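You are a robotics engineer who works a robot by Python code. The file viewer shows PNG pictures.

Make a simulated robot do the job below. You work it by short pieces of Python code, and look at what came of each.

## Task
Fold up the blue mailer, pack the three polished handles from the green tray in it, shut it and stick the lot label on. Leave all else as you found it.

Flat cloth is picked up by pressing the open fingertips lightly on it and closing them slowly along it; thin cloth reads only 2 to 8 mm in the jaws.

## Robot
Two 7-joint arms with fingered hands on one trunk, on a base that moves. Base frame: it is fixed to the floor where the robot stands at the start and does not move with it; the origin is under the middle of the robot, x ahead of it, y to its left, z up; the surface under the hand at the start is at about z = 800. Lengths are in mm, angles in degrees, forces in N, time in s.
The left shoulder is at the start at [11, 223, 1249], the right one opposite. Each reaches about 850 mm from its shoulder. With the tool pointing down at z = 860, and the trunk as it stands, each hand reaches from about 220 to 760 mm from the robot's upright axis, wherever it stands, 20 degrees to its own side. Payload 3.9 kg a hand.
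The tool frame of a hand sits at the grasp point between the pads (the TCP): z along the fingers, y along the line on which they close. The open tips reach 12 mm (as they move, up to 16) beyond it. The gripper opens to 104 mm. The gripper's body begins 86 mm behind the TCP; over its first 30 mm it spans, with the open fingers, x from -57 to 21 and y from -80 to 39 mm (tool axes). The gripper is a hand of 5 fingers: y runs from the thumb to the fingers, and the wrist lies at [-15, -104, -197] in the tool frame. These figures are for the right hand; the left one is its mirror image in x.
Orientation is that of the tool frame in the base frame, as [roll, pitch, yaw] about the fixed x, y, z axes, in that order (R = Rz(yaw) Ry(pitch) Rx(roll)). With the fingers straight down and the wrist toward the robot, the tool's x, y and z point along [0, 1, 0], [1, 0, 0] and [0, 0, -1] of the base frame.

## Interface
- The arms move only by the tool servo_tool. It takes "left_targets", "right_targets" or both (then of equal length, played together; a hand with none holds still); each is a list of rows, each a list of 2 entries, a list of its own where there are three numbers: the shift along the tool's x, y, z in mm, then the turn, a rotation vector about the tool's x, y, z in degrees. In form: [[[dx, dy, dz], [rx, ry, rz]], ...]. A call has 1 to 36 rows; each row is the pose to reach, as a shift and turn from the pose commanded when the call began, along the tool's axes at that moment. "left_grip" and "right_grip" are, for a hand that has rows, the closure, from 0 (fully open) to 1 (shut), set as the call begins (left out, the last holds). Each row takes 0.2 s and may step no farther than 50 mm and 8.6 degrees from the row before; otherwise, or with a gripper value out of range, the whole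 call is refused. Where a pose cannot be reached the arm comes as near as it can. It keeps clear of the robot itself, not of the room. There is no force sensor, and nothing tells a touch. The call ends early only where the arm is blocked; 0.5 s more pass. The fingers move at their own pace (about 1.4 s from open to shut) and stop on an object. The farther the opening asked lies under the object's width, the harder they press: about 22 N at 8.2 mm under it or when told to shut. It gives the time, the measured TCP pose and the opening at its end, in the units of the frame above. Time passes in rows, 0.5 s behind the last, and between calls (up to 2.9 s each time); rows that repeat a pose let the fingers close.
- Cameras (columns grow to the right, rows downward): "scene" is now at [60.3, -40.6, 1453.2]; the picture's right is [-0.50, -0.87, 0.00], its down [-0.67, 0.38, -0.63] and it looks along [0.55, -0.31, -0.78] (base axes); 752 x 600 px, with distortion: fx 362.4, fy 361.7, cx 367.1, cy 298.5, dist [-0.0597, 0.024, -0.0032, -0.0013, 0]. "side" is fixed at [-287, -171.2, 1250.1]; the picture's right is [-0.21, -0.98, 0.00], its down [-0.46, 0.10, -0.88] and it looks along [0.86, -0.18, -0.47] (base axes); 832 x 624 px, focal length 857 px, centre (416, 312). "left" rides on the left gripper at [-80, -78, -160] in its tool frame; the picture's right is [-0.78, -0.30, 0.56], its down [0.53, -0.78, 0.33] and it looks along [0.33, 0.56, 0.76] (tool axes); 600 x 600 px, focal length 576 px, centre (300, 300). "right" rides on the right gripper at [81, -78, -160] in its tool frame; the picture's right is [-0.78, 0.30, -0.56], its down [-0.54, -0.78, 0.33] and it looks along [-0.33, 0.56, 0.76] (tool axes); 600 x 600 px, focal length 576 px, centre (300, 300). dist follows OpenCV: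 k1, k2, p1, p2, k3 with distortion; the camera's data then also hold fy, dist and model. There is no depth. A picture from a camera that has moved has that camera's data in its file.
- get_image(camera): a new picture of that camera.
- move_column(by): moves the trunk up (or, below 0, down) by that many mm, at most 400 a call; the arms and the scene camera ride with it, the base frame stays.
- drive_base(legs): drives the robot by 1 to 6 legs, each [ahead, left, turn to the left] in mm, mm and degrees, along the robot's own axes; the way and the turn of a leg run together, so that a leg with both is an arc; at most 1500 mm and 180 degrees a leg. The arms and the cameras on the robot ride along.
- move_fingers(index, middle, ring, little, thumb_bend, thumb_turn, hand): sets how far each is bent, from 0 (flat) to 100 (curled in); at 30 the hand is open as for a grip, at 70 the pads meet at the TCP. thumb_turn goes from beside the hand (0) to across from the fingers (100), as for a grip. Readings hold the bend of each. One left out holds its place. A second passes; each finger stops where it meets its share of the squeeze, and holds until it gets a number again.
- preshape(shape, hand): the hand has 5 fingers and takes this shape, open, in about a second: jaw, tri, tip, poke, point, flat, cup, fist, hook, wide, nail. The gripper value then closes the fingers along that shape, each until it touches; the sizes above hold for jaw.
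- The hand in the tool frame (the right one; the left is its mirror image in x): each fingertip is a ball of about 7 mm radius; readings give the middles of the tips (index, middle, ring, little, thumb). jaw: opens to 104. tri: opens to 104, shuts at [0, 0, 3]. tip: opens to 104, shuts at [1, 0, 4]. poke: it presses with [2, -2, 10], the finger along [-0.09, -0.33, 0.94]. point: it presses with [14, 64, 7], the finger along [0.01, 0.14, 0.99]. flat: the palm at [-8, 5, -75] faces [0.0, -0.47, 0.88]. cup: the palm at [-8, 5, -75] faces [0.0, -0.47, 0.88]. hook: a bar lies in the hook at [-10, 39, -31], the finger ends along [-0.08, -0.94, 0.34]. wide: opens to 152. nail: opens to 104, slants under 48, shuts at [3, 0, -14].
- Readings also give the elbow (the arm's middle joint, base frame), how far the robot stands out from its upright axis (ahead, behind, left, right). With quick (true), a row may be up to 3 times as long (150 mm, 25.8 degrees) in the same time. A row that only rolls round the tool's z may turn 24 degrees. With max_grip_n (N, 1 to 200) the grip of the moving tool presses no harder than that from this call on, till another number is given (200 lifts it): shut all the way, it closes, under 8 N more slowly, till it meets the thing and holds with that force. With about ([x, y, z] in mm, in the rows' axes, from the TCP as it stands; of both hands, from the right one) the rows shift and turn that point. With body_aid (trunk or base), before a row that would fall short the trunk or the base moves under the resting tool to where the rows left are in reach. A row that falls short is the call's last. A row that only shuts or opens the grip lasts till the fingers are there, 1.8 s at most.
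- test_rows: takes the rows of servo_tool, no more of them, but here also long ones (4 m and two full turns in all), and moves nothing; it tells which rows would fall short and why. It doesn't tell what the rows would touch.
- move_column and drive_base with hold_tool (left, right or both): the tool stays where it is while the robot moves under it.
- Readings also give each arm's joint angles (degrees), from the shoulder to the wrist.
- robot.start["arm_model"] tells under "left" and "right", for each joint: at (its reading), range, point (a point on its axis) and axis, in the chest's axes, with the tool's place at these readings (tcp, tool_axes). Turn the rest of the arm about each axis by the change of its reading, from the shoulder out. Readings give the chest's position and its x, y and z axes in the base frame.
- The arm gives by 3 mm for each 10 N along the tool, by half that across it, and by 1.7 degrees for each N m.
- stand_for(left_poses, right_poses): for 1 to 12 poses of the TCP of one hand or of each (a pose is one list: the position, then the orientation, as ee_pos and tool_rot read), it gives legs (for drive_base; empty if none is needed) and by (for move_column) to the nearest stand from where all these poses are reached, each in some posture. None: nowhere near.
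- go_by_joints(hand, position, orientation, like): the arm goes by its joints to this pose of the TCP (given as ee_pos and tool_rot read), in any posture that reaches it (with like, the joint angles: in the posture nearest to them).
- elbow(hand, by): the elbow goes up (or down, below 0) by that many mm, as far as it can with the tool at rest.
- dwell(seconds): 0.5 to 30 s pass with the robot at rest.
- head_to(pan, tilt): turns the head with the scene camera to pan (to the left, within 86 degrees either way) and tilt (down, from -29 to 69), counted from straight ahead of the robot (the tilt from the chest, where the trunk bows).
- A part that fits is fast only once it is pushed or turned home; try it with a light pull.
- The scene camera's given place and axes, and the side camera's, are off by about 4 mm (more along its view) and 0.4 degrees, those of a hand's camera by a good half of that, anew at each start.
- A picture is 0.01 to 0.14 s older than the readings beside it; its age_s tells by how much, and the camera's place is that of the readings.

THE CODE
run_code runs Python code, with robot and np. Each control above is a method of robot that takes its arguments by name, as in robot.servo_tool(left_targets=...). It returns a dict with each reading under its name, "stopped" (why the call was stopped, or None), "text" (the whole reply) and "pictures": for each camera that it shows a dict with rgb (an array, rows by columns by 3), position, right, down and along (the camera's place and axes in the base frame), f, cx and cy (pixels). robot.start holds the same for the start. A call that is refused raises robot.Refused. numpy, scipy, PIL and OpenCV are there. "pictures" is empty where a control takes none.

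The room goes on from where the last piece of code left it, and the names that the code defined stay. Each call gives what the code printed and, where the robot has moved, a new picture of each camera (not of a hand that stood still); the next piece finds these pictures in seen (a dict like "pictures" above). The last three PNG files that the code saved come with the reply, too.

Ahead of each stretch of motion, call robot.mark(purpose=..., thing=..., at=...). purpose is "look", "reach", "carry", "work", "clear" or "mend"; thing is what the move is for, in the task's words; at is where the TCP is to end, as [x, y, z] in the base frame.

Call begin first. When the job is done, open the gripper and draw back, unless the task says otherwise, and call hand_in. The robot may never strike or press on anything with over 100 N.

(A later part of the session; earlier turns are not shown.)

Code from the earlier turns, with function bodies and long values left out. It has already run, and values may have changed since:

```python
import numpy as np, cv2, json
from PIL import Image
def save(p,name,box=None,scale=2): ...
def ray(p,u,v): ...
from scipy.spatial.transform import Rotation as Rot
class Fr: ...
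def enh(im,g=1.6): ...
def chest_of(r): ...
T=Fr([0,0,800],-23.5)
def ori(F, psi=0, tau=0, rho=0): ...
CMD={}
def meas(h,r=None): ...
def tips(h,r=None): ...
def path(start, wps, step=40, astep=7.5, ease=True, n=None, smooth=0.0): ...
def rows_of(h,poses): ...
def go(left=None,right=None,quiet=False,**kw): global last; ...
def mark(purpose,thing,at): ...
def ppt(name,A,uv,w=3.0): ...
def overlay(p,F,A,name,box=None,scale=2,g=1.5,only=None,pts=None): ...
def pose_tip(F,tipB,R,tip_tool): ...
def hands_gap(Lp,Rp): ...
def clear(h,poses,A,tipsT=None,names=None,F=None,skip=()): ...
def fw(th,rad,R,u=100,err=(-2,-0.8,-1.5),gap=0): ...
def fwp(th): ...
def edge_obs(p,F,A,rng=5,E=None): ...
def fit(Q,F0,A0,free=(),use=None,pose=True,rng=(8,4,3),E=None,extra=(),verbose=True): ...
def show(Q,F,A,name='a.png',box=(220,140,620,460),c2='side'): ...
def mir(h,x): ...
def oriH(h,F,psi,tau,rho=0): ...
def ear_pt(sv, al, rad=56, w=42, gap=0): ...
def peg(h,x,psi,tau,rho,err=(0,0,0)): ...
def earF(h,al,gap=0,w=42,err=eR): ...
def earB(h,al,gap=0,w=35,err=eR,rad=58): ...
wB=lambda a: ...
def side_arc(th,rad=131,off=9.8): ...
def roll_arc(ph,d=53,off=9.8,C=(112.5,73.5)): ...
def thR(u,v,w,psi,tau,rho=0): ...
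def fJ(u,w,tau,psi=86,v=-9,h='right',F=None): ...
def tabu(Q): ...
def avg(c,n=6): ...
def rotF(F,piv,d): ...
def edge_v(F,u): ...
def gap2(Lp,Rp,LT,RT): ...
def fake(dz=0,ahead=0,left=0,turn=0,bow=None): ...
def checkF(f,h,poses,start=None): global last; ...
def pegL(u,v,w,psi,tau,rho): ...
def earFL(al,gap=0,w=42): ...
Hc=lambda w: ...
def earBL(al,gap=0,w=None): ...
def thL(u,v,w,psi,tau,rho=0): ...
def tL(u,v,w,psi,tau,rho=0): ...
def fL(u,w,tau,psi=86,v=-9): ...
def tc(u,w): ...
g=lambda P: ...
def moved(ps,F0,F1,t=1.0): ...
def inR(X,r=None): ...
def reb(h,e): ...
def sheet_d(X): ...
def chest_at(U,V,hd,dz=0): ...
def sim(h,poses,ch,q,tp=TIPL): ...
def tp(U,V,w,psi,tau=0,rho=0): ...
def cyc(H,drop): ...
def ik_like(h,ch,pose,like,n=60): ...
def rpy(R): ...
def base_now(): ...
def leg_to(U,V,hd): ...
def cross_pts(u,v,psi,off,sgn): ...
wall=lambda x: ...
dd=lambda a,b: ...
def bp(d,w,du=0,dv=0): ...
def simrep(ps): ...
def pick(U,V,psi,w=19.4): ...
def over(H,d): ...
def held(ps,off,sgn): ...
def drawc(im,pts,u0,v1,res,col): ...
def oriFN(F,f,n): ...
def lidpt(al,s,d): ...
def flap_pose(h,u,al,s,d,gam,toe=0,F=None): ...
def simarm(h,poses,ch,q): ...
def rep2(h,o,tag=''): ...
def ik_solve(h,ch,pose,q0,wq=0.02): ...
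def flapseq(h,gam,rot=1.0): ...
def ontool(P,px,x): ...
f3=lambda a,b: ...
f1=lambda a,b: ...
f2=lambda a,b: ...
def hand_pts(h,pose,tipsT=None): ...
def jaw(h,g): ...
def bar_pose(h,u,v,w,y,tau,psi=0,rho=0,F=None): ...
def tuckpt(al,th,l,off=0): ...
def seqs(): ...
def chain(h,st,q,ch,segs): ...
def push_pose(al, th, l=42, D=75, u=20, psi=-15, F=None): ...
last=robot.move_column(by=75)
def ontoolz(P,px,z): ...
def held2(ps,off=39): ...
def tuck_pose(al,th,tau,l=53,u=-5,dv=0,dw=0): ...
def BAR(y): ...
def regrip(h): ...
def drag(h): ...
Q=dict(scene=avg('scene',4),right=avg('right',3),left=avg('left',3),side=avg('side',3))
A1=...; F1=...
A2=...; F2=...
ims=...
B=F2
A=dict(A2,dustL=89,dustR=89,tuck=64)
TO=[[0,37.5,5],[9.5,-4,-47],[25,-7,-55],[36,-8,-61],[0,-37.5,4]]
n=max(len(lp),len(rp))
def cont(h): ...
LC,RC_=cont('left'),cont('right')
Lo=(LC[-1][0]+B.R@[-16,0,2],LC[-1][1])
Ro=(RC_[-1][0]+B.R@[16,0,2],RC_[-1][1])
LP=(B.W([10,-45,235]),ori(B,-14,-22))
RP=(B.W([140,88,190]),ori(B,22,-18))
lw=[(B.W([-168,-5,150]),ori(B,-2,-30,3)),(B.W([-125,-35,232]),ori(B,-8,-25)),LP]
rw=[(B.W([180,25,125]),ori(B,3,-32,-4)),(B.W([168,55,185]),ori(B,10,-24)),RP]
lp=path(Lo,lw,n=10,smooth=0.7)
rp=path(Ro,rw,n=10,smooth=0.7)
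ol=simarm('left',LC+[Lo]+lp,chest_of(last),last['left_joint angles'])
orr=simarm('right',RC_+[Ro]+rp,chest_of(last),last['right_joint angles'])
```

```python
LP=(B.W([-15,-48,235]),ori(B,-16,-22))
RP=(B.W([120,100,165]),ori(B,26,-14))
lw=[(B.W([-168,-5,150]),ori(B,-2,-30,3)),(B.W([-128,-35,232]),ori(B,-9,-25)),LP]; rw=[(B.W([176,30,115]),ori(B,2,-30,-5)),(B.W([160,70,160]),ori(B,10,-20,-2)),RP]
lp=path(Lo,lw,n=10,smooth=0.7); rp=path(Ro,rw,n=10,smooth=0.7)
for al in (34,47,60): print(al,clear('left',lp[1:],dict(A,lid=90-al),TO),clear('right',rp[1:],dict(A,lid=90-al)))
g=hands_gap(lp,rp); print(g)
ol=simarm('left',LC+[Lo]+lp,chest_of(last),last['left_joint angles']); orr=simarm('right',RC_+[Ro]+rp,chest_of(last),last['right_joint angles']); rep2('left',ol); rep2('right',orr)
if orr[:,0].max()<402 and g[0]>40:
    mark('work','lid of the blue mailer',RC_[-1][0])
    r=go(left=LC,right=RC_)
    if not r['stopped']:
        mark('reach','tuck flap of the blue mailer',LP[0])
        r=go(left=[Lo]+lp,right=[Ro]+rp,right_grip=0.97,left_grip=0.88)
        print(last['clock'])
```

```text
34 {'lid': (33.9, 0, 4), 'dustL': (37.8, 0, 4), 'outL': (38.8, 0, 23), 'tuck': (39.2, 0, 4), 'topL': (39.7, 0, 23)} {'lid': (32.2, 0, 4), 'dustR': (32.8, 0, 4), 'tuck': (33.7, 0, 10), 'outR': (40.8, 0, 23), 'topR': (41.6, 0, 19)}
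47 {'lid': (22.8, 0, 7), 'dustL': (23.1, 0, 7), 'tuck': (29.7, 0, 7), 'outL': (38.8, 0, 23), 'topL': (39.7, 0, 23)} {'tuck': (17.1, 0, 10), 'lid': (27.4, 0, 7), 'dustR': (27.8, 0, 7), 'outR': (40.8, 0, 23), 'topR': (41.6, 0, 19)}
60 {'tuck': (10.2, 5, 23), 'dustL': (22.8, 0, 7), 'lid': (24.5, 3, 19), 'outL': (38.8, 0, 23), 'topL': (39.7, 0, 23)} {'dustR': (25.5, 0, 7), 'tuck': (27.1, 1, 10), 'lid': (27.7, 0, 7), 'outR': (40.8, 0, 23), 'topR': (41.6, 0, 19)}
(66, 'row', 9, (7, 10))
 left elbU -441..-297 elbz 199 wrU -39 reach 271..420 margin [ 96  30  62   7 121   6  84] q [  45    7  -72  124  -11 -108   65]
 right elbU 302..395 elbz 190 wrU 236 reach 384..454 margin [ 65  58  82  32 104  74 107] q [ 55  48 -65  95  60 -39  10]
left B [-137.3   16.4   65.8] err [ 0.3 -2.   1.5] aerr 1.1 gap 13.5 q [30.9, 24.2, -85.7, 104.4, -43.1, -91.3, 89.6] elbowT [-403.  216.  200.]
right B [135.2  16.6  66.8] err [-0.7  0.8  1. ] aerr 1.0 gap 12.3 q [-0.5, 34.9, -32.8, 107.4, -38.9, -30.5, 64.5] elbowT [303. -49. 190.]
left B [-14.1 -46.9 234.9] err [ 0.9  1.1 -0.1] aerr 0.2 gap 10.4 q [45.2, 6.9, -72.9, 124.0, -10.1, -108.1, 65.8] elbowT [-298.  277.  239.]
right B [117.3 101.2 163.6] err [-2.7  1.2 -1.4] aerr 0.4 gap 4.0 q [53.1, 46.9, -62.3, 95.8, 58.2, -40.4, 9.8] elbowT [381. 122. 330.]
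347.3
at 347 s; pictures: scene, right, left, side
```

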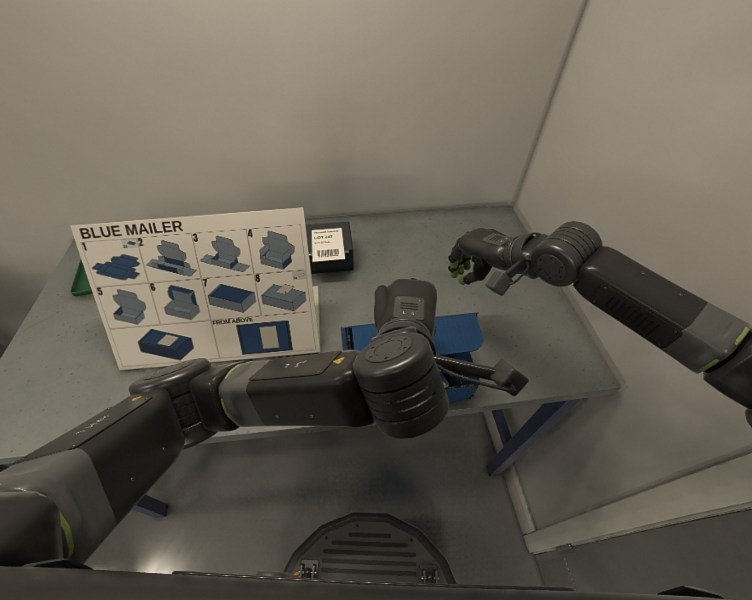

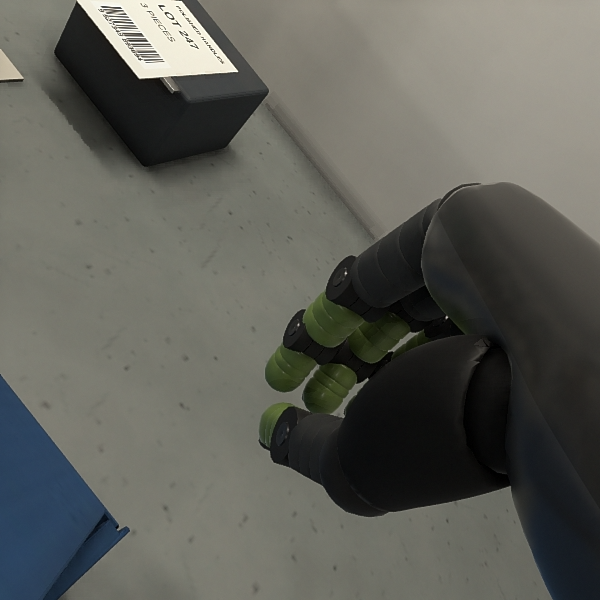

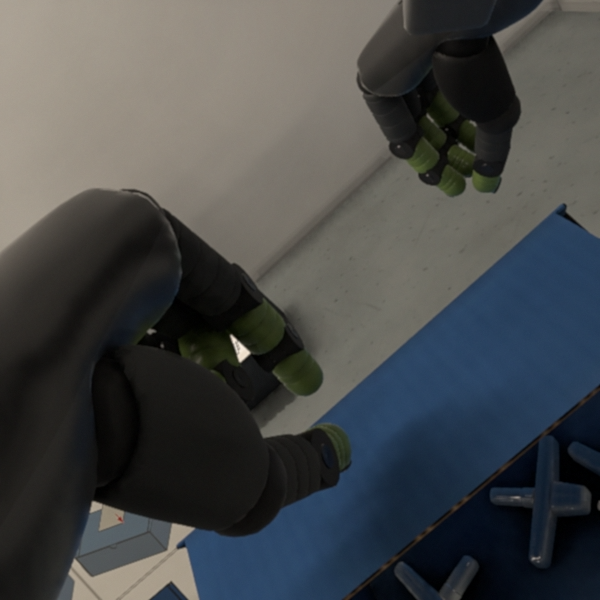

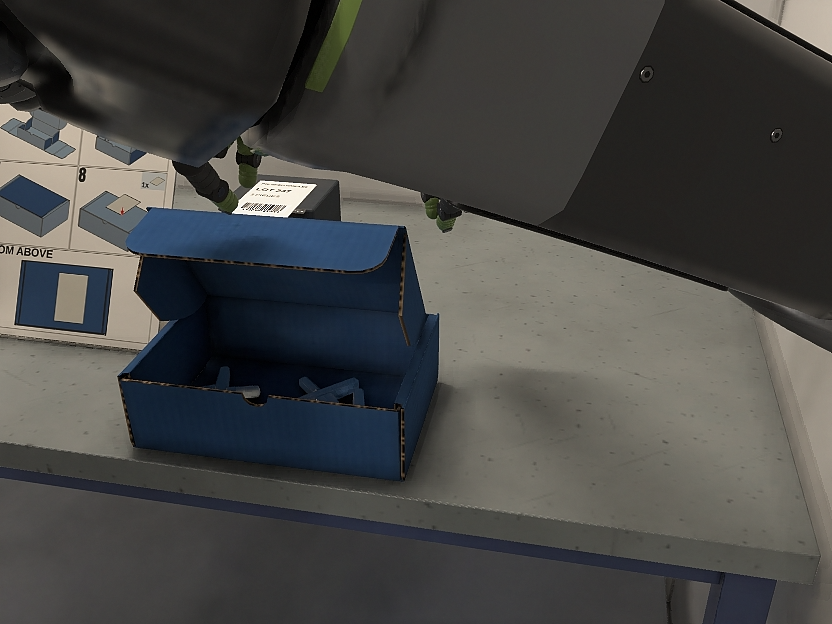

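```python
Q=dict(scene=avg('scene',4),right=avg('right',4),left=avg('left',3),side=avg('side',4)); Qlab2=dict(Q)
F1,A1=fit(Q,B,dict(A,lid=37,tuck=64),free=('lid','tuck','dustL','dustR','front'),use=['scene','side','left','right'],rng=(14,8,5,3))
F2,A2=fit(Q,F1,A1,free=('lid','tuck','front'),use=['side'],rng=(5,3))
ims=[overlay(Q['side'],F1,A1,None,(100,180,470,500),1.875),overlay(Q['left'],F1,A1,None,None,1),overlay(Q['right'],F1,A1,None,None,1)]
Image.fromarray(np.hstack(ims)[:,:2000]).save('a.png')
```

```text
shift [-0.22 -9.45 -0.75] {'lid': 33.3, 'tuck': 67.3, 'dustL': 91.0, 'dustR': 86.3, 'front': 94.7} {'scene': 44, 'side': 101, 'left': 14, 'right': 0} med 0.46
shift [ 0.19 -0.15 -0.02] {'lid': 33.3, 'tuck': 66.9, 'front': 94.9} {'side': 93} med 0.3
at 347 s; pictures: a.png
```

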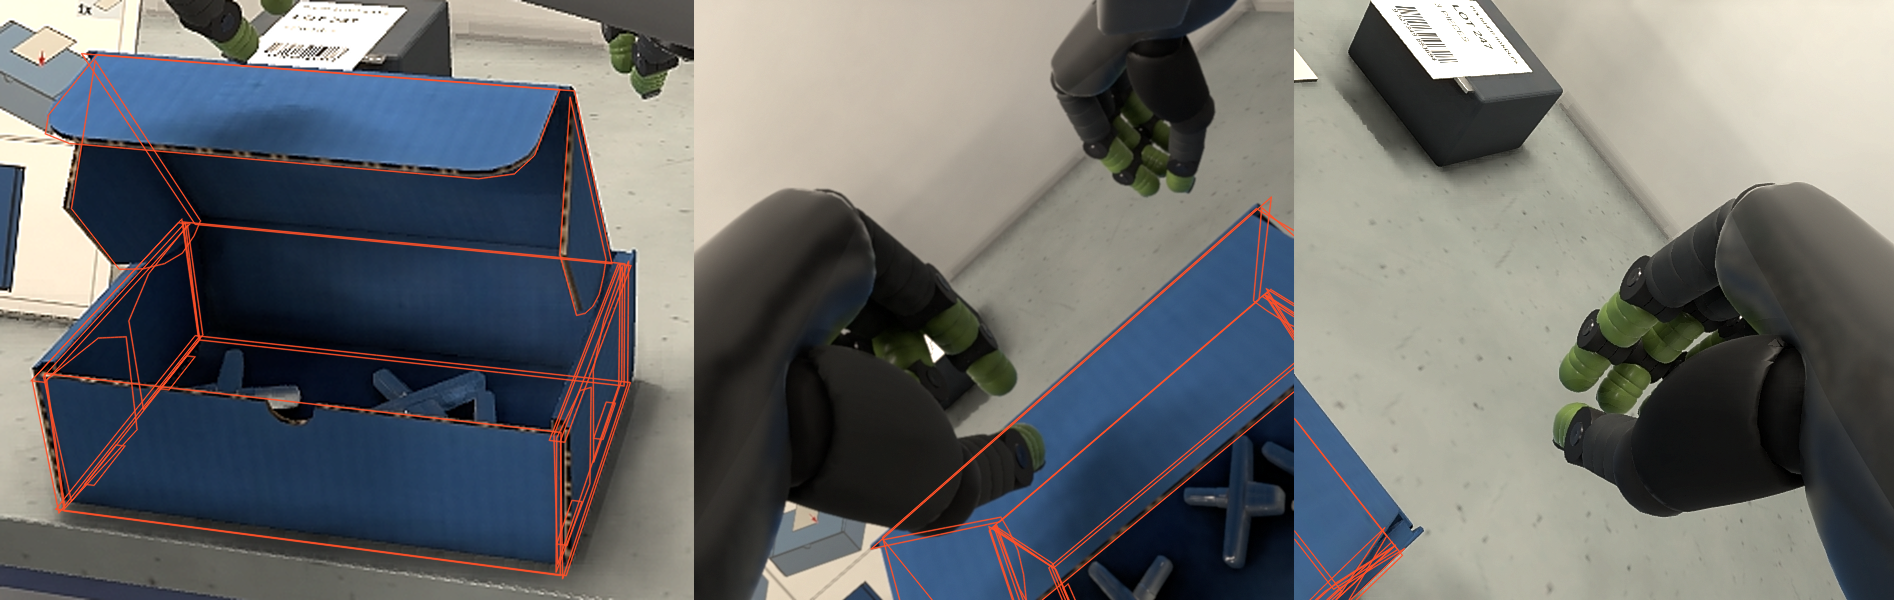

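```python
A0=dict(A,lid=35,tuck=66,front=86,back=89)
for use in (['side'],['scene','side','left','right']):
    F1,A1=fit(Q,B,A0,free=('lid','tuck'),use=use,rng=(6,4,3))
F2,A2=fit(Q,B,A0,free=('lid','tuck'),use=['scene','side','left','right'],rng=(6,4,3),pose=False)
ims=[overlay(Q['side'],F2,A2,None,(100,180,470,500),1.875),overlay(Q['scene'],F2,A2,None,(330,280,490,440),3.75),overlay(Q['right'],F2,A2,None,(0,350,250,600),2.4)]
Image.fromarray(np.hstack(ims)[:,:2000]).save('a.png')
```

```text
shift [-2.34  1.65 -0.46] {'lid': 37.5, 'tuck': 61.9} {'side': 103} med 0.5
shift [-1.52  1.5  -0.79] {'lid': 39.5, 'tuck': 55.2} {'scene': 37, 'side': 96, 'left': 17, 'right': 0} med 0.78
shift [ 0.  0. -0.] {'lid': 38.9, 'tuck': 56.5} {'scene': 35, 'side': 98, 'left': 15, 'right': 0} med 1.31
at 347 s; pictures: a.png
```

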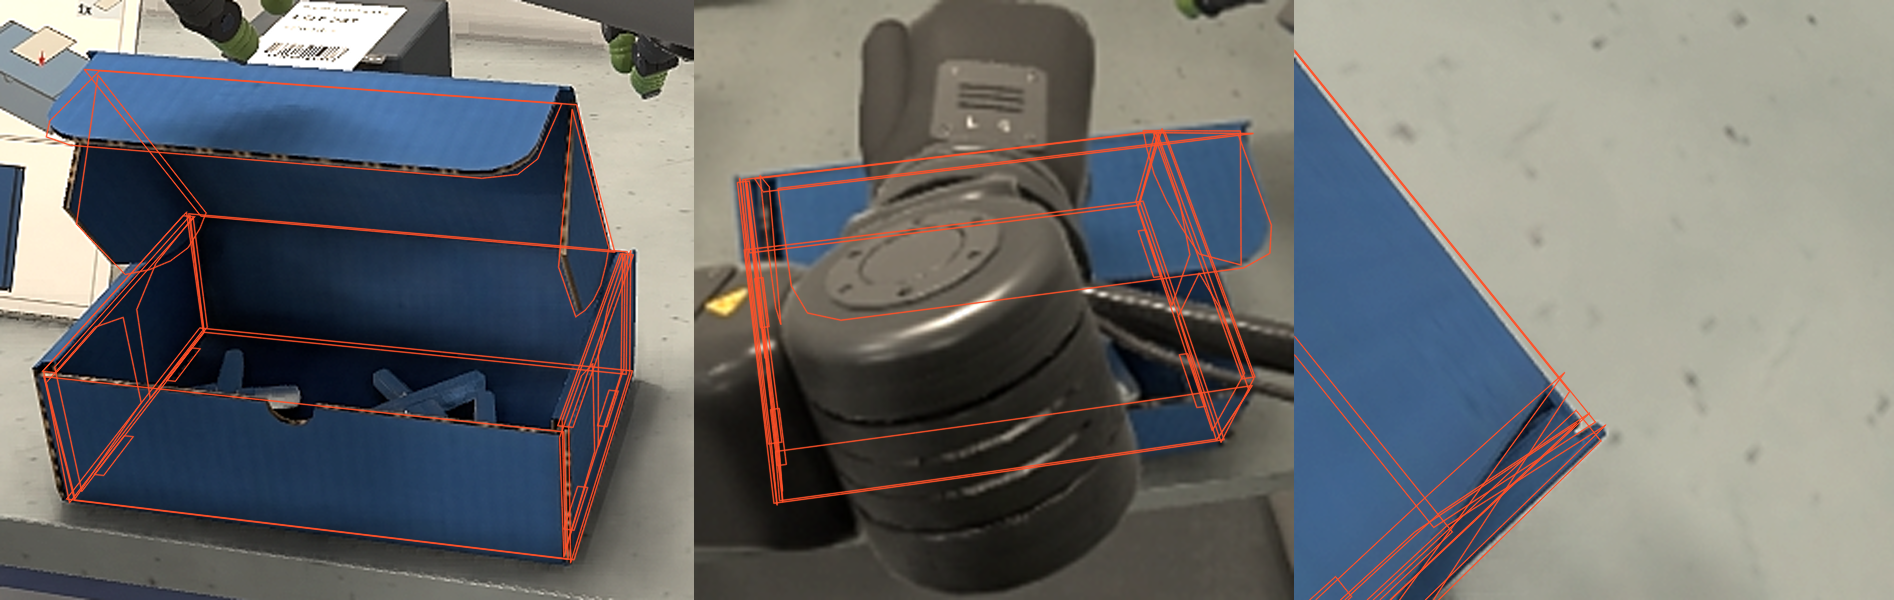

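```python
B=Fr(B.o-B.u*1.0,B.hd-0.3); A=dict(A,back=89,front=86,lid=36,tuck=62,dustL=88,dustR=88)
def lidpt(al,s,d):
    a=np.radians(al); return np.array([78-s*np.cos(a)-d*np.sin(a),73+s*np.sin(a)-d*np.cos(a)])
def AL(al,th): return dict(A,lid=180-89-al,tuck=th)
print(ppt('tuck',AL(30,105),[[0,299],[0,364]],1.5).round(1),tuckpt(30,105,0).round(1),tuckpt(30,105,65).round(1))
RT=np.array(last['right_fingertips']); print(RT.tolist())
RR=np.array([6.8,6.8,6.8,6.5,8.3])
def press_pose(al,s,u=25,psi=70,tau=0,off=0,rho=0):
    R=ori(B,psi,tau,rho); n=B.R@np.r_[0,np.sin(np.radians(al)),np.cos(np.radians(al))]
    X=RT@R.T; i=int(np.argmin(X@n-RR)); ref=0
    p=B.W([u,*lidpt(al,s,0)])-X[ref]; h_=((p+X[i]-B.W([u,*lidpt(al,s,0)]))@n)-RR[i]
    return (p+n*(1.5-h_+off),R)
THB=np.array([0,-37.5,4.])
def thumb_pose(al,th,l=45,u=0,tau=-38,psi=-10,off=0):
    return pose_tip(B,[u,*tuckpt(al,th,l,9.8+off)],ori(B,psi,tau),THB)
ST=[(54,62,26),(54,62,8),(51,62,0),(45,62,0),(39,62,0),(35,64,0),(33.5,74,0),(32.5,86,0),(31.5,97,0),(31,105,0),(30,108,0)]
Rs=[press_pose(al,78,off=o) for al,th,o in ST]
rp=path(CMD['right'],[(Rs[0][0]+B.R@[25,12,10],ori(B,58,-3)),Rs[0]],step=42,smooth=0.5)[:-1]+Rs
for i,(al,th,o) in enumerate(ST): print(al,th,clear('right',[Rs[i]],AL(al,th)))
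print(len(rp),clear('right',rp[:-len(Rs)],AL(55,62)))
rep2('right',simarm('right',rp,chest_of(last),last['right_joint angles']))
```

```text
[[  0.  -52.1 148.2]
 [  0.  -68.9  85.5]] [-52.3 148.2] [-69.2  85.5]
[[6.6, 8.9, 4.5], [-11.0, 9.0, 4.3], [-28.9, 8.7, -0.2], [-41.5, 10.6, -12.0], [0.4, -9.0, 2.9]]
54 62 {'lid': (25.8, 0, 23), 'tuck': (53.7, 0, 14), 'dustR': (60.9, 0, 14), 'back': (76.9, 0, 20), 'topR': (99.6, 0, 23)}
54 62 {'lid': (7.8, 0, 23), 'tuck': (38.8, 0, 14), 'dustR': (48.1, 0, 14), 'back': (67.7, 0, 20), 'topR': (91.7, 0, 23)}
51 62 {'lid': (-0.2, 0, 23), 'tuck': (35.2, 0, 14), 'dustR': (44.4, 0, 14), 'back': (63.8, 0, 20), 'topR': (86.8, 0, 23)}
45 62 {'lid': (-0.2, 0, 23), 'tuck': (39.6, 0, 14), 'dustR': (46.6, 0, 14), 'back': (60.7, 0, 21), 'inR': (83.4, 0, 23)}
39 62 {'lid': (-0.1, 0, 23), 'tuck': (44.1, 0, 14), 'dustR': (48.8, 0, 14), 'back': (57.0, 0, 21), 'inR': (79.7, 0, 23)}
35 64 {'lid': (-0.1, 0, 23), 'tuck': (47.0, 0, 14), 'dustR': (50.2, 0, 14), 'back': (54.6, 0, 21), 'inR': (77.1, 0, 23)}
33.5 74 {'lid': (-0.1, 0, 23), 'tuck': (47.9, 0, 14), 'dustR': (50.7, 0, 14), 'back': (53.7, 0, 21), 'inR': (76.2, 0, 23)}
32.5 86 {'lid': (-0.1, 0, 23), 'tuck': (48.4, 0, 14), 'dustR': (51.0, 0, 14), 'back': (53.1, 0, 21), 'inR': (75.5, 0, 23)}
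31.5 97 {'lid': (-0.1, 0, 23), 'tuck': (49.0, 0, 14), 'dustR': (51.3, 0, 14), 'back': (52.5, 0, 21), 'inR': (74.9, 0, 23)}
31 105 {'lid': (-0.1, 0, 23), 'tuck': (49.3, 0, 14), 'dustR': (51.5, 0, 14), 'back': (52.2, 0, 21), 'inR': (74.5, 0, 23)}
30 108 {'lid': (-0.1, 0, 23), 'tuck': (50.0, 0, 14), 'back': (51.6, 0, 21), 'dustR': (51.8, 0, 14), 'inR': (73.9, 0, 23)}
18 {'lid': (27.4, 6, 23), 'dustR': (47.7, 2, 23), 'tuck': (52.8, 6, 14), 'topR': (78.8, 0, 23), 'back': (79.2, 6, 20)}
 right elbU 331..381 elbz 334 wrU 233 reach 456..501 margin [105  57  76  49  72  52 131] q [ 59  39 -71  92  88 -58 -37]
at 347 s; pictures: none, as the robot has not moved
```

```python
ST=[(54,62,26),(54,62,8),(51,62,0),(45,62,0),(39,62,0),(35,65,0),(33.5,76,0),(32.5,88,0),(31.5,99,0),(31,107,0),(31,111,0)]
Rs=[press_pose(al,78,off=o,psi=74,u=28) for al,th,o in ST]
rp=path(CMD['right'],[(Rs[0][0]+B.R@[25,12,10],ori(B,62,-3)),Rs[0]],step=45,astep=8.2,smooth=0.5,ease=False)[:-1]+Rs
offs=[20,17,16,12,6,0,0,0,0,0,0]
Ls=[thumb_pose(al,th,l=44,u=2,tau=-28-10*min(1,i/6),psi=-12,off=o) for i,((al,th,_),o) in enumerate(zip(ST,offs))]
k=len(rp)-len(Ls); lp=path(CMD['left'],[Ls[0]],n=k+1)[:-1]+Ls
print(len(lp),B.L(Ls[0][0]).round(),B.L(Ls[-1][0]).round())
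for i,(al,th,o) in enumerate(ST): print(al,th,clear('left',[Ls[i]],AL(al,th),TO,names=['lid','tuck','front']),gap2([Ls[i]],Rs[i],TO,RT))
print(min(gap2([a],b,TO,RT) for a,b in zip(lp,rp)))
rep2('left',simarm('left',lp,chest_of(last),last['left_joint angles'])); rep2('right',simarm('right',rp,chest_of(last),last['right_joint angles']))
t=robot.test_rows(left_targets=rows_of('left',lp),right_targets=rows_of('right',rp)); print(t['text'][:200])
```

```text
17 [  8. -28. 239.] [  8. -42. 135.]
54 62 {'tuck': (20.0, 0, 23), 'lid': (44.4, 0, 23), 'front': (139.1, 0, 23)} (34, 19, 4)
54 62 {'tuck': (17.0, 0, 23), 'lid': (42.7, 0, 23), 'front': (136.2, 0, 23)} (23, 19, 4)
51 62 {'tuck': (16.1, 0, 23), 'lid': (42.2, 0, 23), 'front': (127.1, 0, 23)} (22, 19, 4)
45 62 {'tuck': (12.1, 0, 23), 'lid': (40.2, 0, 23), 'front': (106.7, 0, 23)} (26, 19, 4)
39 62 {'tuck': (6.1, 0, 23), 'lid': (33.2, 0, 19), 'front': (84.5, 0, 23)} (27, 19, 7)
35 65 {'tuck': (0.1, 0, 23), 'lid': (25.8, 0, 19), 'front': (65.4, 0, 23)} (28, 19, 7)
33.5 76 {'tuck': (0.2, 0, 23), 'lid': (21.1, 0, 19), 'front': (53.1, 0, 23)} (29, 19, 7)
32.5 88 {'tuck': (0.2, 0, 23), 'lid': (17.4, 0, 19), 'front': (42.4, 0, 23)} (28, 19, 15)
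31.5 99 {'tuck': (0.2, 0, 23), 'lid': (15.6, 0, 19), 'front': (34.2, 0, 23)} (21, 19, 15)
31 107 {'tuck': (0.2, 0, 23), 'lid': (14.3, 0, 17), 'front': (30.6, 0, 23)} (16, 19, 15)
31 111 {'tuck': (0.2, 0, 23), 'lid': (13.0, 0, 16), 'front': (30.1, 0, 23)} (13, 19, 15)
(13, 19, 15)
 left elbU -307..-278 elbz 210 wrU -9 reach 335..408 margin [105  27  54  21 127   7  86] q [ 39   8 -92 107 -36 -96  86]
 right elbU 328..380 elbz 335 wrU 233 reach 460..508 margin [105  56  76  50  70  50 126] q [ 60  39 -71  90  91 -60 -43]
every row is in reach
left fingertips at the last pose, as now bent (base frame): [[332.0, -196.0, 938.0], [302.0, -162.0, 968.0], [305.0, -145.0, 972.0], [308.0, -132.0, 976.0], [315.0, -183.0, 922.0
at 347 s; pictures: scene, side
```

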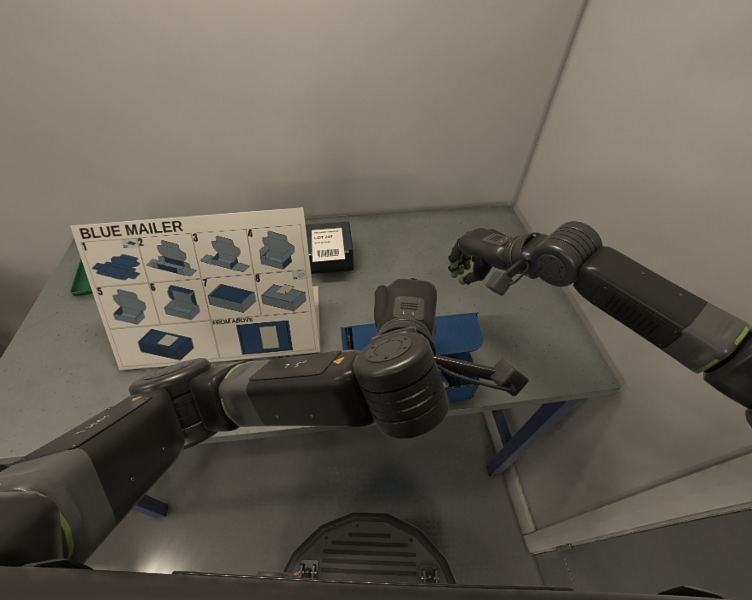

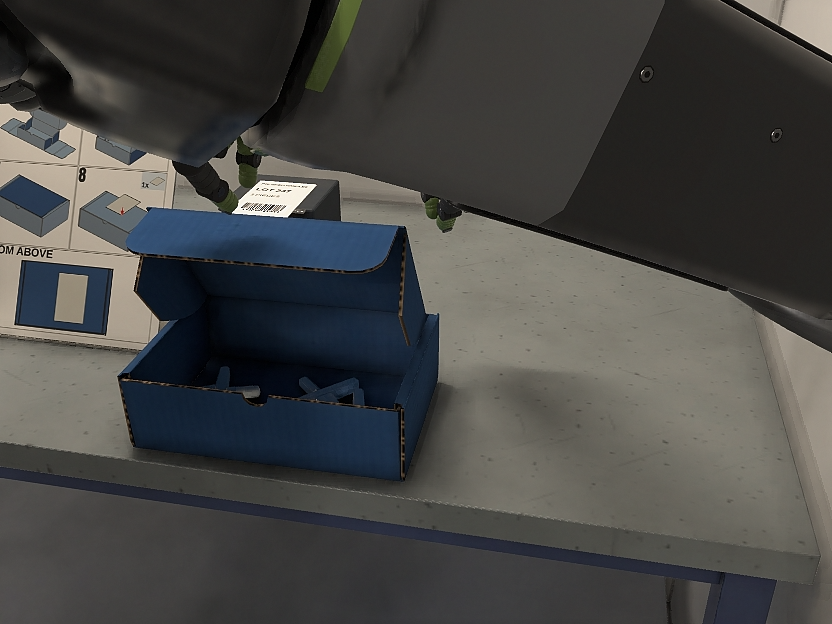

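```python
SP=71
Rs=[press_pose(al,SP,off=o,psi=74,u=28) for al,th,o in ST]
rp=path(CMD['right'],[(Rs[0][0]+B.R@[25,12,10],ori(B,62,-3)),Rs[0]],step=45,astep=8.2,smooth=0.5,ease=False)[:-1]+Rs
Ls=[thumb_pose(al,th,l=44,u=-8,tau=-28-12*min(1,i/7),psi=-10,off=o) for i,((al,th,_),o) in enumerate(zip(ST,offs))]
k=len(rp)-len(Ls); lp=path(CMD['left'],[Ls[0]],n=k+1)[:-1]+Ls
g=min(gap2([a],b,TO,RT) for a,b in zip(lp,rp)); print(g,clear('left',Ls[-1:],AL(31,107),TO,names=['lid']))
if g[0]>=22:
    mark('work','lid and tuck flap of the blue mailer',Ls[-1][0])
    r=go(left=lp,right=rp,left_grip=0.42); print(last['clock'],last['left_fingertips'][4],last['right_fingertips'])
    Q=dict(scene=avg('scene',3),right=avg('right',3),left=avg('left',3),side=avg('side',3))
    F1,A1=fit(Q,B,AL(31,104),free=('lid','tuck'),use=['scene','side','left','right'],rng=(6,4,3))
    ims=[overlay(Q['side'],F1,A1,None,(100,180,470,500),1.875),overlay(Q['left'],F1,A1,None,None,1),overlay(Q['right'],F1,A1,None,None,1)]
    Image.fromarray(np.hstack(ims)[:,:2000]).save('a.png')
```

```text
(22, 19, 15) {'lid': (13.5, 0, 17)}
left B [ -1.  -42.5 135.7] err [ 2.5  0.1 -0.4] aerr 0.2 gap 61.6 q [35.7, 8.5, -90.4, 107.3, -41.6, -96.7, 84.5] elbowT [-312.  235.  199.]
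right B [ 37.2  26.6 120.2] err [-1.2  1.3 -1. ] aerr 0.4 gap 3.8 q [59.0, 37.1, -70.1, 87.8, 90.4, -60.2, -44.2] elbowT [346. 173. 332.]
351.2 [1.4, -39.2, 2.8] [[5.3, 7.5, 3.5], [-11.0, 9.0, 4.3], [-28.9, 8.7, -0.2], [-41.5, 10.6, -12.0], [-0.2, -10.6, 3.5]]
shift [ 0.36  4.01 -2.34] {'lid': 62.5, 'tuck': 98.5} {'scene': 51, 'side': 64, 'left': 15, 'right': 5} med 1.01
at 351 s; pictures: scene, right, left, side, a.png
```

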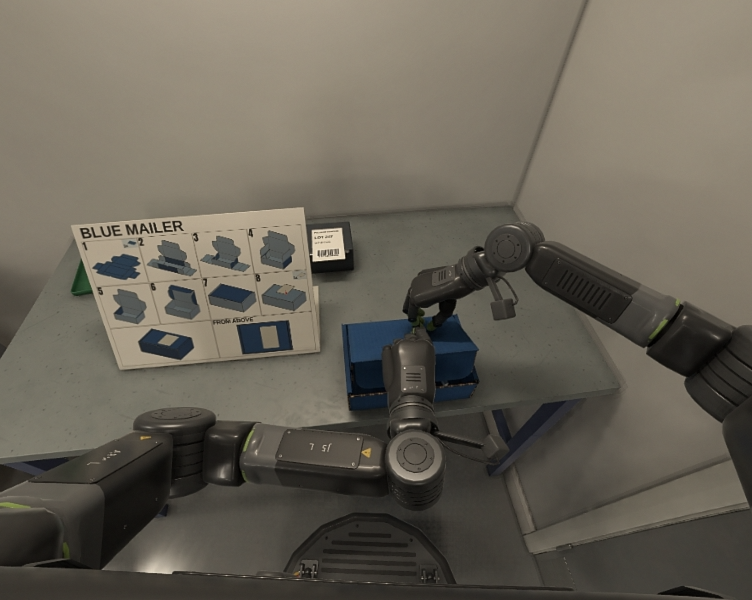

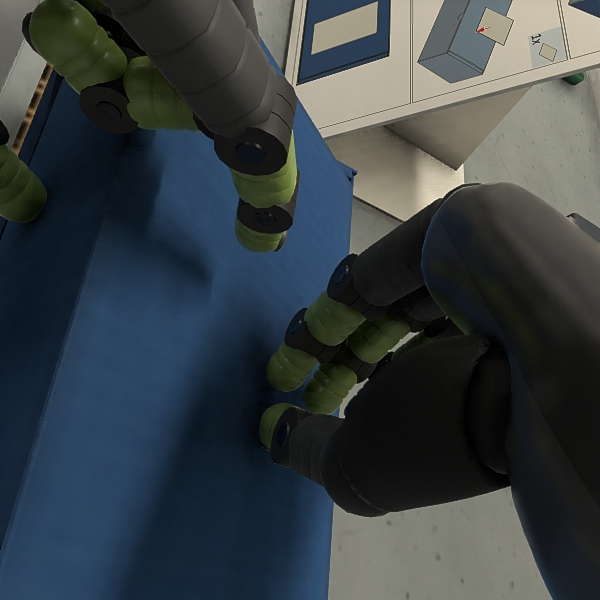

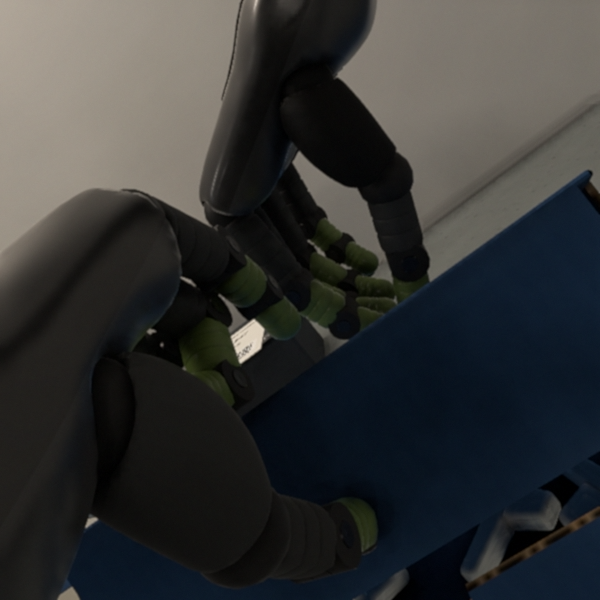

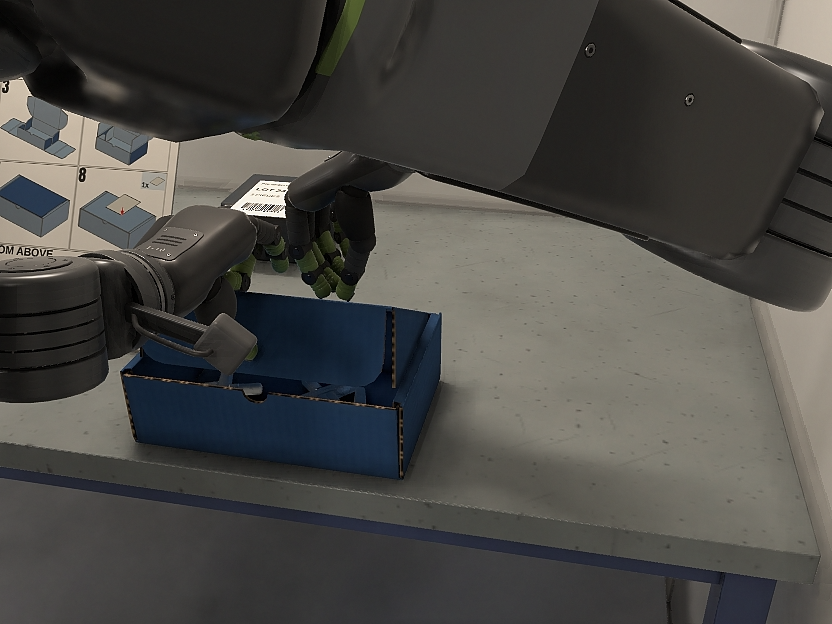

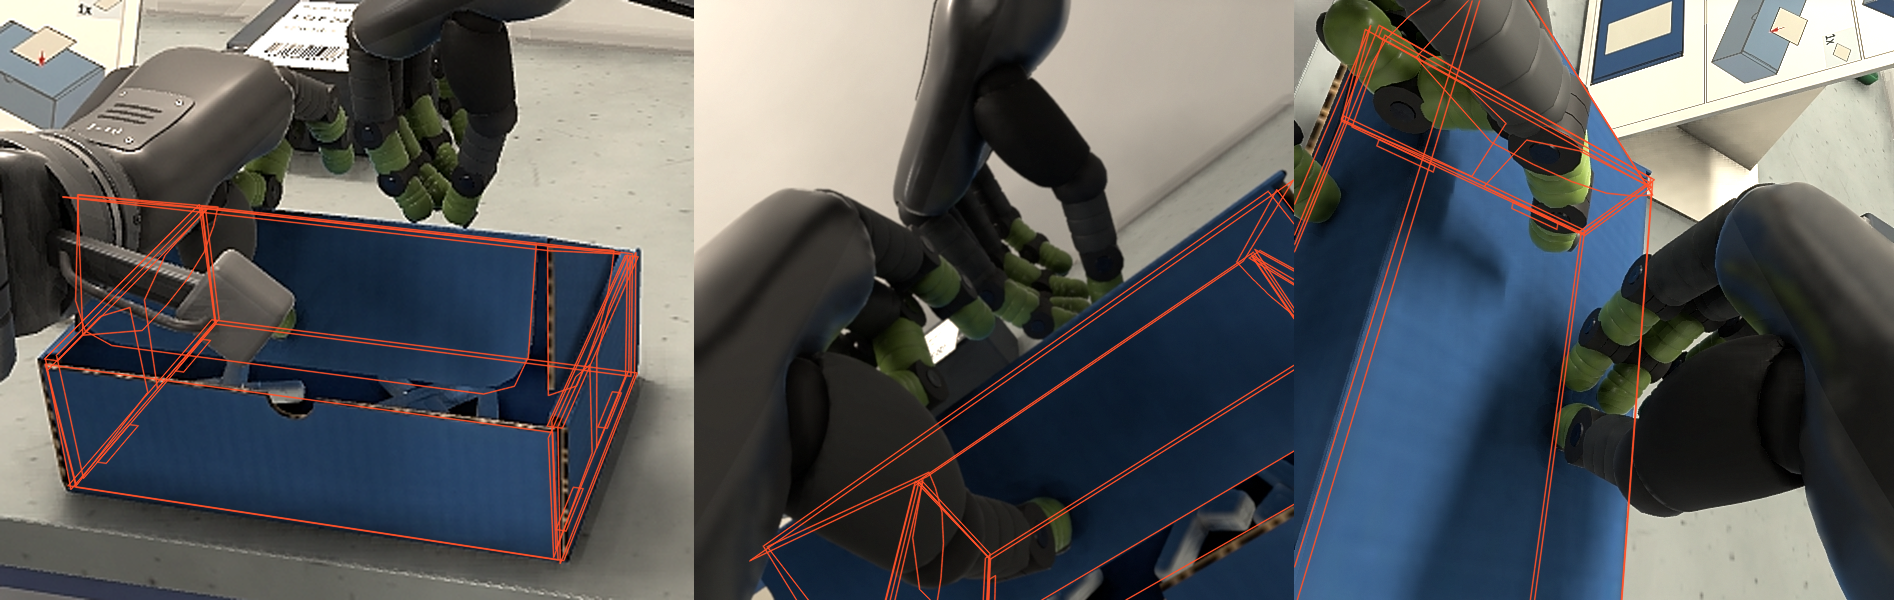

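```python
def lineVW(F,*obs):
    Am=[];bb=[]
    for P,u,v in obs:
        o,d_=ray(P,u,v); o=F.L(o)[1:]; d_=(d_@F.R)[1:]; n=np.array([-d_[1],d_[0]])/np.linalg.norm(d_); Am.append(n); bb.append(n@o)
    x=np.linalg.lstsq(np.array(Am),np.array(bb),rcond=None)[0]; return x.round(1),(np.array(Am)@x-bb).round(1)
a=cv2.resize(enh(Q['side']['rgb'],2.0)[280:440,260:460],None,fx=4,fy=4,interpolation=cv2.INTER_CUBIC)
b=cv2.resize(enh(Q['scene']['rgb'],2.0)[340:420,410:490],None,fx=8,fy=8,interpolation=cv2.INTER_CUBIC)
c=cv2.resize(enh(Q['left']['rgb'],2.2)[400:600,400:600],(640,640),interpolation=cv2.INTER_CUBIC)
Image.fromarray(np.hstack([a,b,c])[:,:2040]).save('b.png')
print(F1.L(tips('left')[4]).round(1),F1.L(tips('right')).round(1).tolist())
```

```text
[ -4.6 -74.4 108.4] [[27.3, 20.7, 116.7], [29.7, 36.9, 116.0], [34.2, 54.2, 120.5], [35.4, 66.8, 132.4], [46.2, 21.7, 116.6]]
at 351 s; pictures: none, as the robot has not moved
```

View /workdir/runs/start0/b.png

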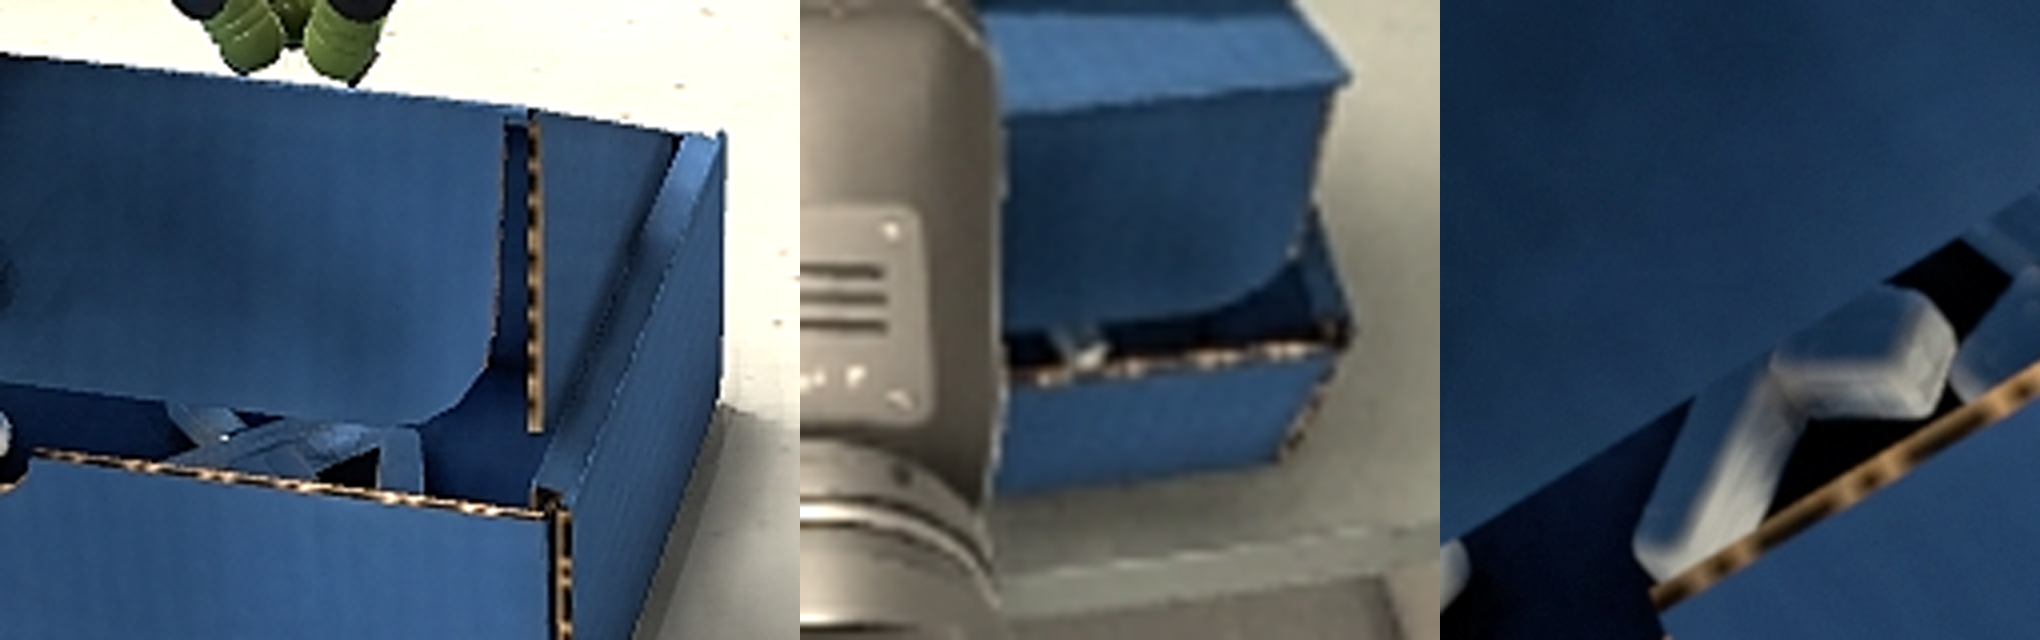

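```python
fs=lambda x,y:(Q['side'],x/4+260-0.375,y/4+280-0.375)
fc=lambda x,y:(Q['scene'],(x-800)/8+410-0.44,y/8+340-0.44)
fl=lambda x,y:(Q['left'],(x-1440)/3.2+400-0.34,y/3.2+400-0.34)
print('tuck tip outer',lineVW(F1,fs(250,410),fc(1080,323),fl(1690,397)),lineVW(F1,fs(250,410),fc(1080,323)))
print('wall inner top',lineVW(F1,fs(250,473),fc(1120,357),fl(1760,521)),lineVW(F1,fs(250,473),fc(1120,357)))
print('crease',lineVW(F1,fs(250,80),fc(1120,102)))
print(ppt('tuck',A1,[[0,299],[0,364]],0).round(1),ppt('front',A1,[[0,-148]],3).round(1))
```

```text
tuck tip outer (array([-74.6,  84.4]), array([-1.1, -0.3,  1.4])) (array([-75.1,  86.1]), array([0., 0.]))
wall inner top (array([-77.9,  71.6]), array([-1.2, -0.5,  1.6])) (array([-78.1,  73.2]), array([0., 0.]))
crease (array([-56.9, 149.7]), array([-0., -0.]))
[[  0.  -55.5 145.2]
 [  0.  -77.6  84.1]] [  0.  -80.5  72.4]
at 351 s; pictures: none, as the robot has not moved
```

```python
B=F1; A=A1
hv=B.W([0,78,73])
def about_hinge(pose,da,pt,rot=0.0):
    M=Rot.from_rotvec(B.u*np.radians(da)).as_matrix(); c=pose[0]+pose[1]@pt
    R=Rot.from_rotvec(B.u*np.radians(da*rot)).as_matrix()@pose[1]; return (hv+M@(c-hv)-R@pt,R)
L0=CMD['left']; R0_=CMD['right']; L0p=(L0[0]+B.R@[0,3.5,-1],L0[1])
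CP=np.array([2,0,10.])
das=[1,3.5,6.5,9,12,17,23,28,32,34]
rp=[about_hinge(R0_,da,CP) for da in das]
lp=[about_hinge(L0p,da,THB) for da in das[:4]]
e=lp[-1]; lp+=[(e[0]+B.R@[0,-9,3],e[1])]
lp+=path(lp[-1],[(e[0]+B.R@[-12,-40,22],e[1]),(e[0]+B.R@[-70,-45,70],ori(B,-10,-38))],n=5,smooth=0.4)
print([B.L(x[0]+x[1]@THB).round().tolist() for x in lp[:6]],[B.L(x[0]+x[1]@CP).round().tolist() for x in rp])
print(min(gap2([a],b,TO,RT) for a,b in zip(lp,rp)),clear('left',lp,lambda i:AL(30-das[i],106),TO,names=['lid','front']))
rep2('left',simarm('left',lp,chest_of(last),last['left_joint angles'])); rep2('right',simarm('right',rp,chest_of(last),last['right_joint angles']))
```

```text
[[-5.0, -70.0, 105.0], [-5.0, -71.0, 99.0], [-5.0, -72.0, 91.0], [-5.0, -73.0, 84.0], [-5.0, -82.0, 87.0], [-10.0, -94.0, 95.0]] [[37.0, 20.0, 110.0], [37.0, 19.0, 108.0], [37.0, 17.0, 104.0], [37.0, 16.0, 102.0], [37.0, 14.0, 98.0], [37.0, 12.0, 93.0], [37.0, 11.0, 86.0], [37.0, 10.0, 80.0], [37.0, 9.0, 75.0], [37.0, 9.0, 73.0]]
(19, 19, 15) {'front': (6.0, 3, 23), 'lid': (12.8, 3, 16)}
 left elbU -375..-314 elbz 190 wrU -18 reach 305..422 margin [ 99  32  53  14 118  11  84] q [  35   19  -92  130  -42 -104   77]
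 right elbU 343..346 elbz 315 wrU 177 reach 480..484 margin [111  60  76  56  73  55 126] q [ 55  37 -71  87  89 -57 -46]
at 351 s; pictures: none, as the robot has not moved
```

```python
das=[1,3.5,6.5,9,12,17,23,29,33.5,36]
rp=[about_hinge(R0_,da,CP) for da in das]
mark('work','lid of the blue mailer',rp[-1][0])
r=go(left=lp,right=rp); print(last['clock'],last['right_fingertips'],B.L(tips('right')).round(1).tolist())
Q=dict(scene=avg('scene',3),right=avg('right',3),left=avg('left',3),side=avg('side',3))
F1,A1=fit(Q,B,AL(0,90),free=('lid',),use=['scene','side','left','right'],rng=(6,4,3))
save(enh(Q['side']['rgb'],1.6),'a.png',(100,280,460,500),4)
```

```text
left B [-71.9 -91.9 182.2] err [ 0.  -0.   0.6] aerr 0.4 gap 60.4 q [28.8, 19.5, -87.0, 129.8, -46.0, -99.7, 73.0] elbowT [-380.  207.  190.]
right B [35.3 13.5 85.9] err [-1.8  2.2  5.6] aerr 0.6 gap 2.1 q [56.2, 37.3, -72.4, 87.3, 89.3, -56.1, -45.9] elbowT [345. 161. 315.]
354.6 [[5.3, 7.5, 3.5], [-11.0, 9.0, 4.3], [-28.9, 8.7, -0.2], [-41.5, 10.6, -12.0], [-0.2, -10.6, 3.5]] [[26.8, 10.1, 82.4], [29.2, 26.3, 81.7], [33.7, 43.6, 86.4], [34.8, 56.2, 98.3], [45.7, 11.2, 82.4]]
shift [-1.28 -0.16  1.53] {'lid': 88.1} {'scene': 50, 'side': 52, 'left': 15, 'right': 5} med 1.58
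at 355 s; pictures: scene, right, left, side, a.png
```

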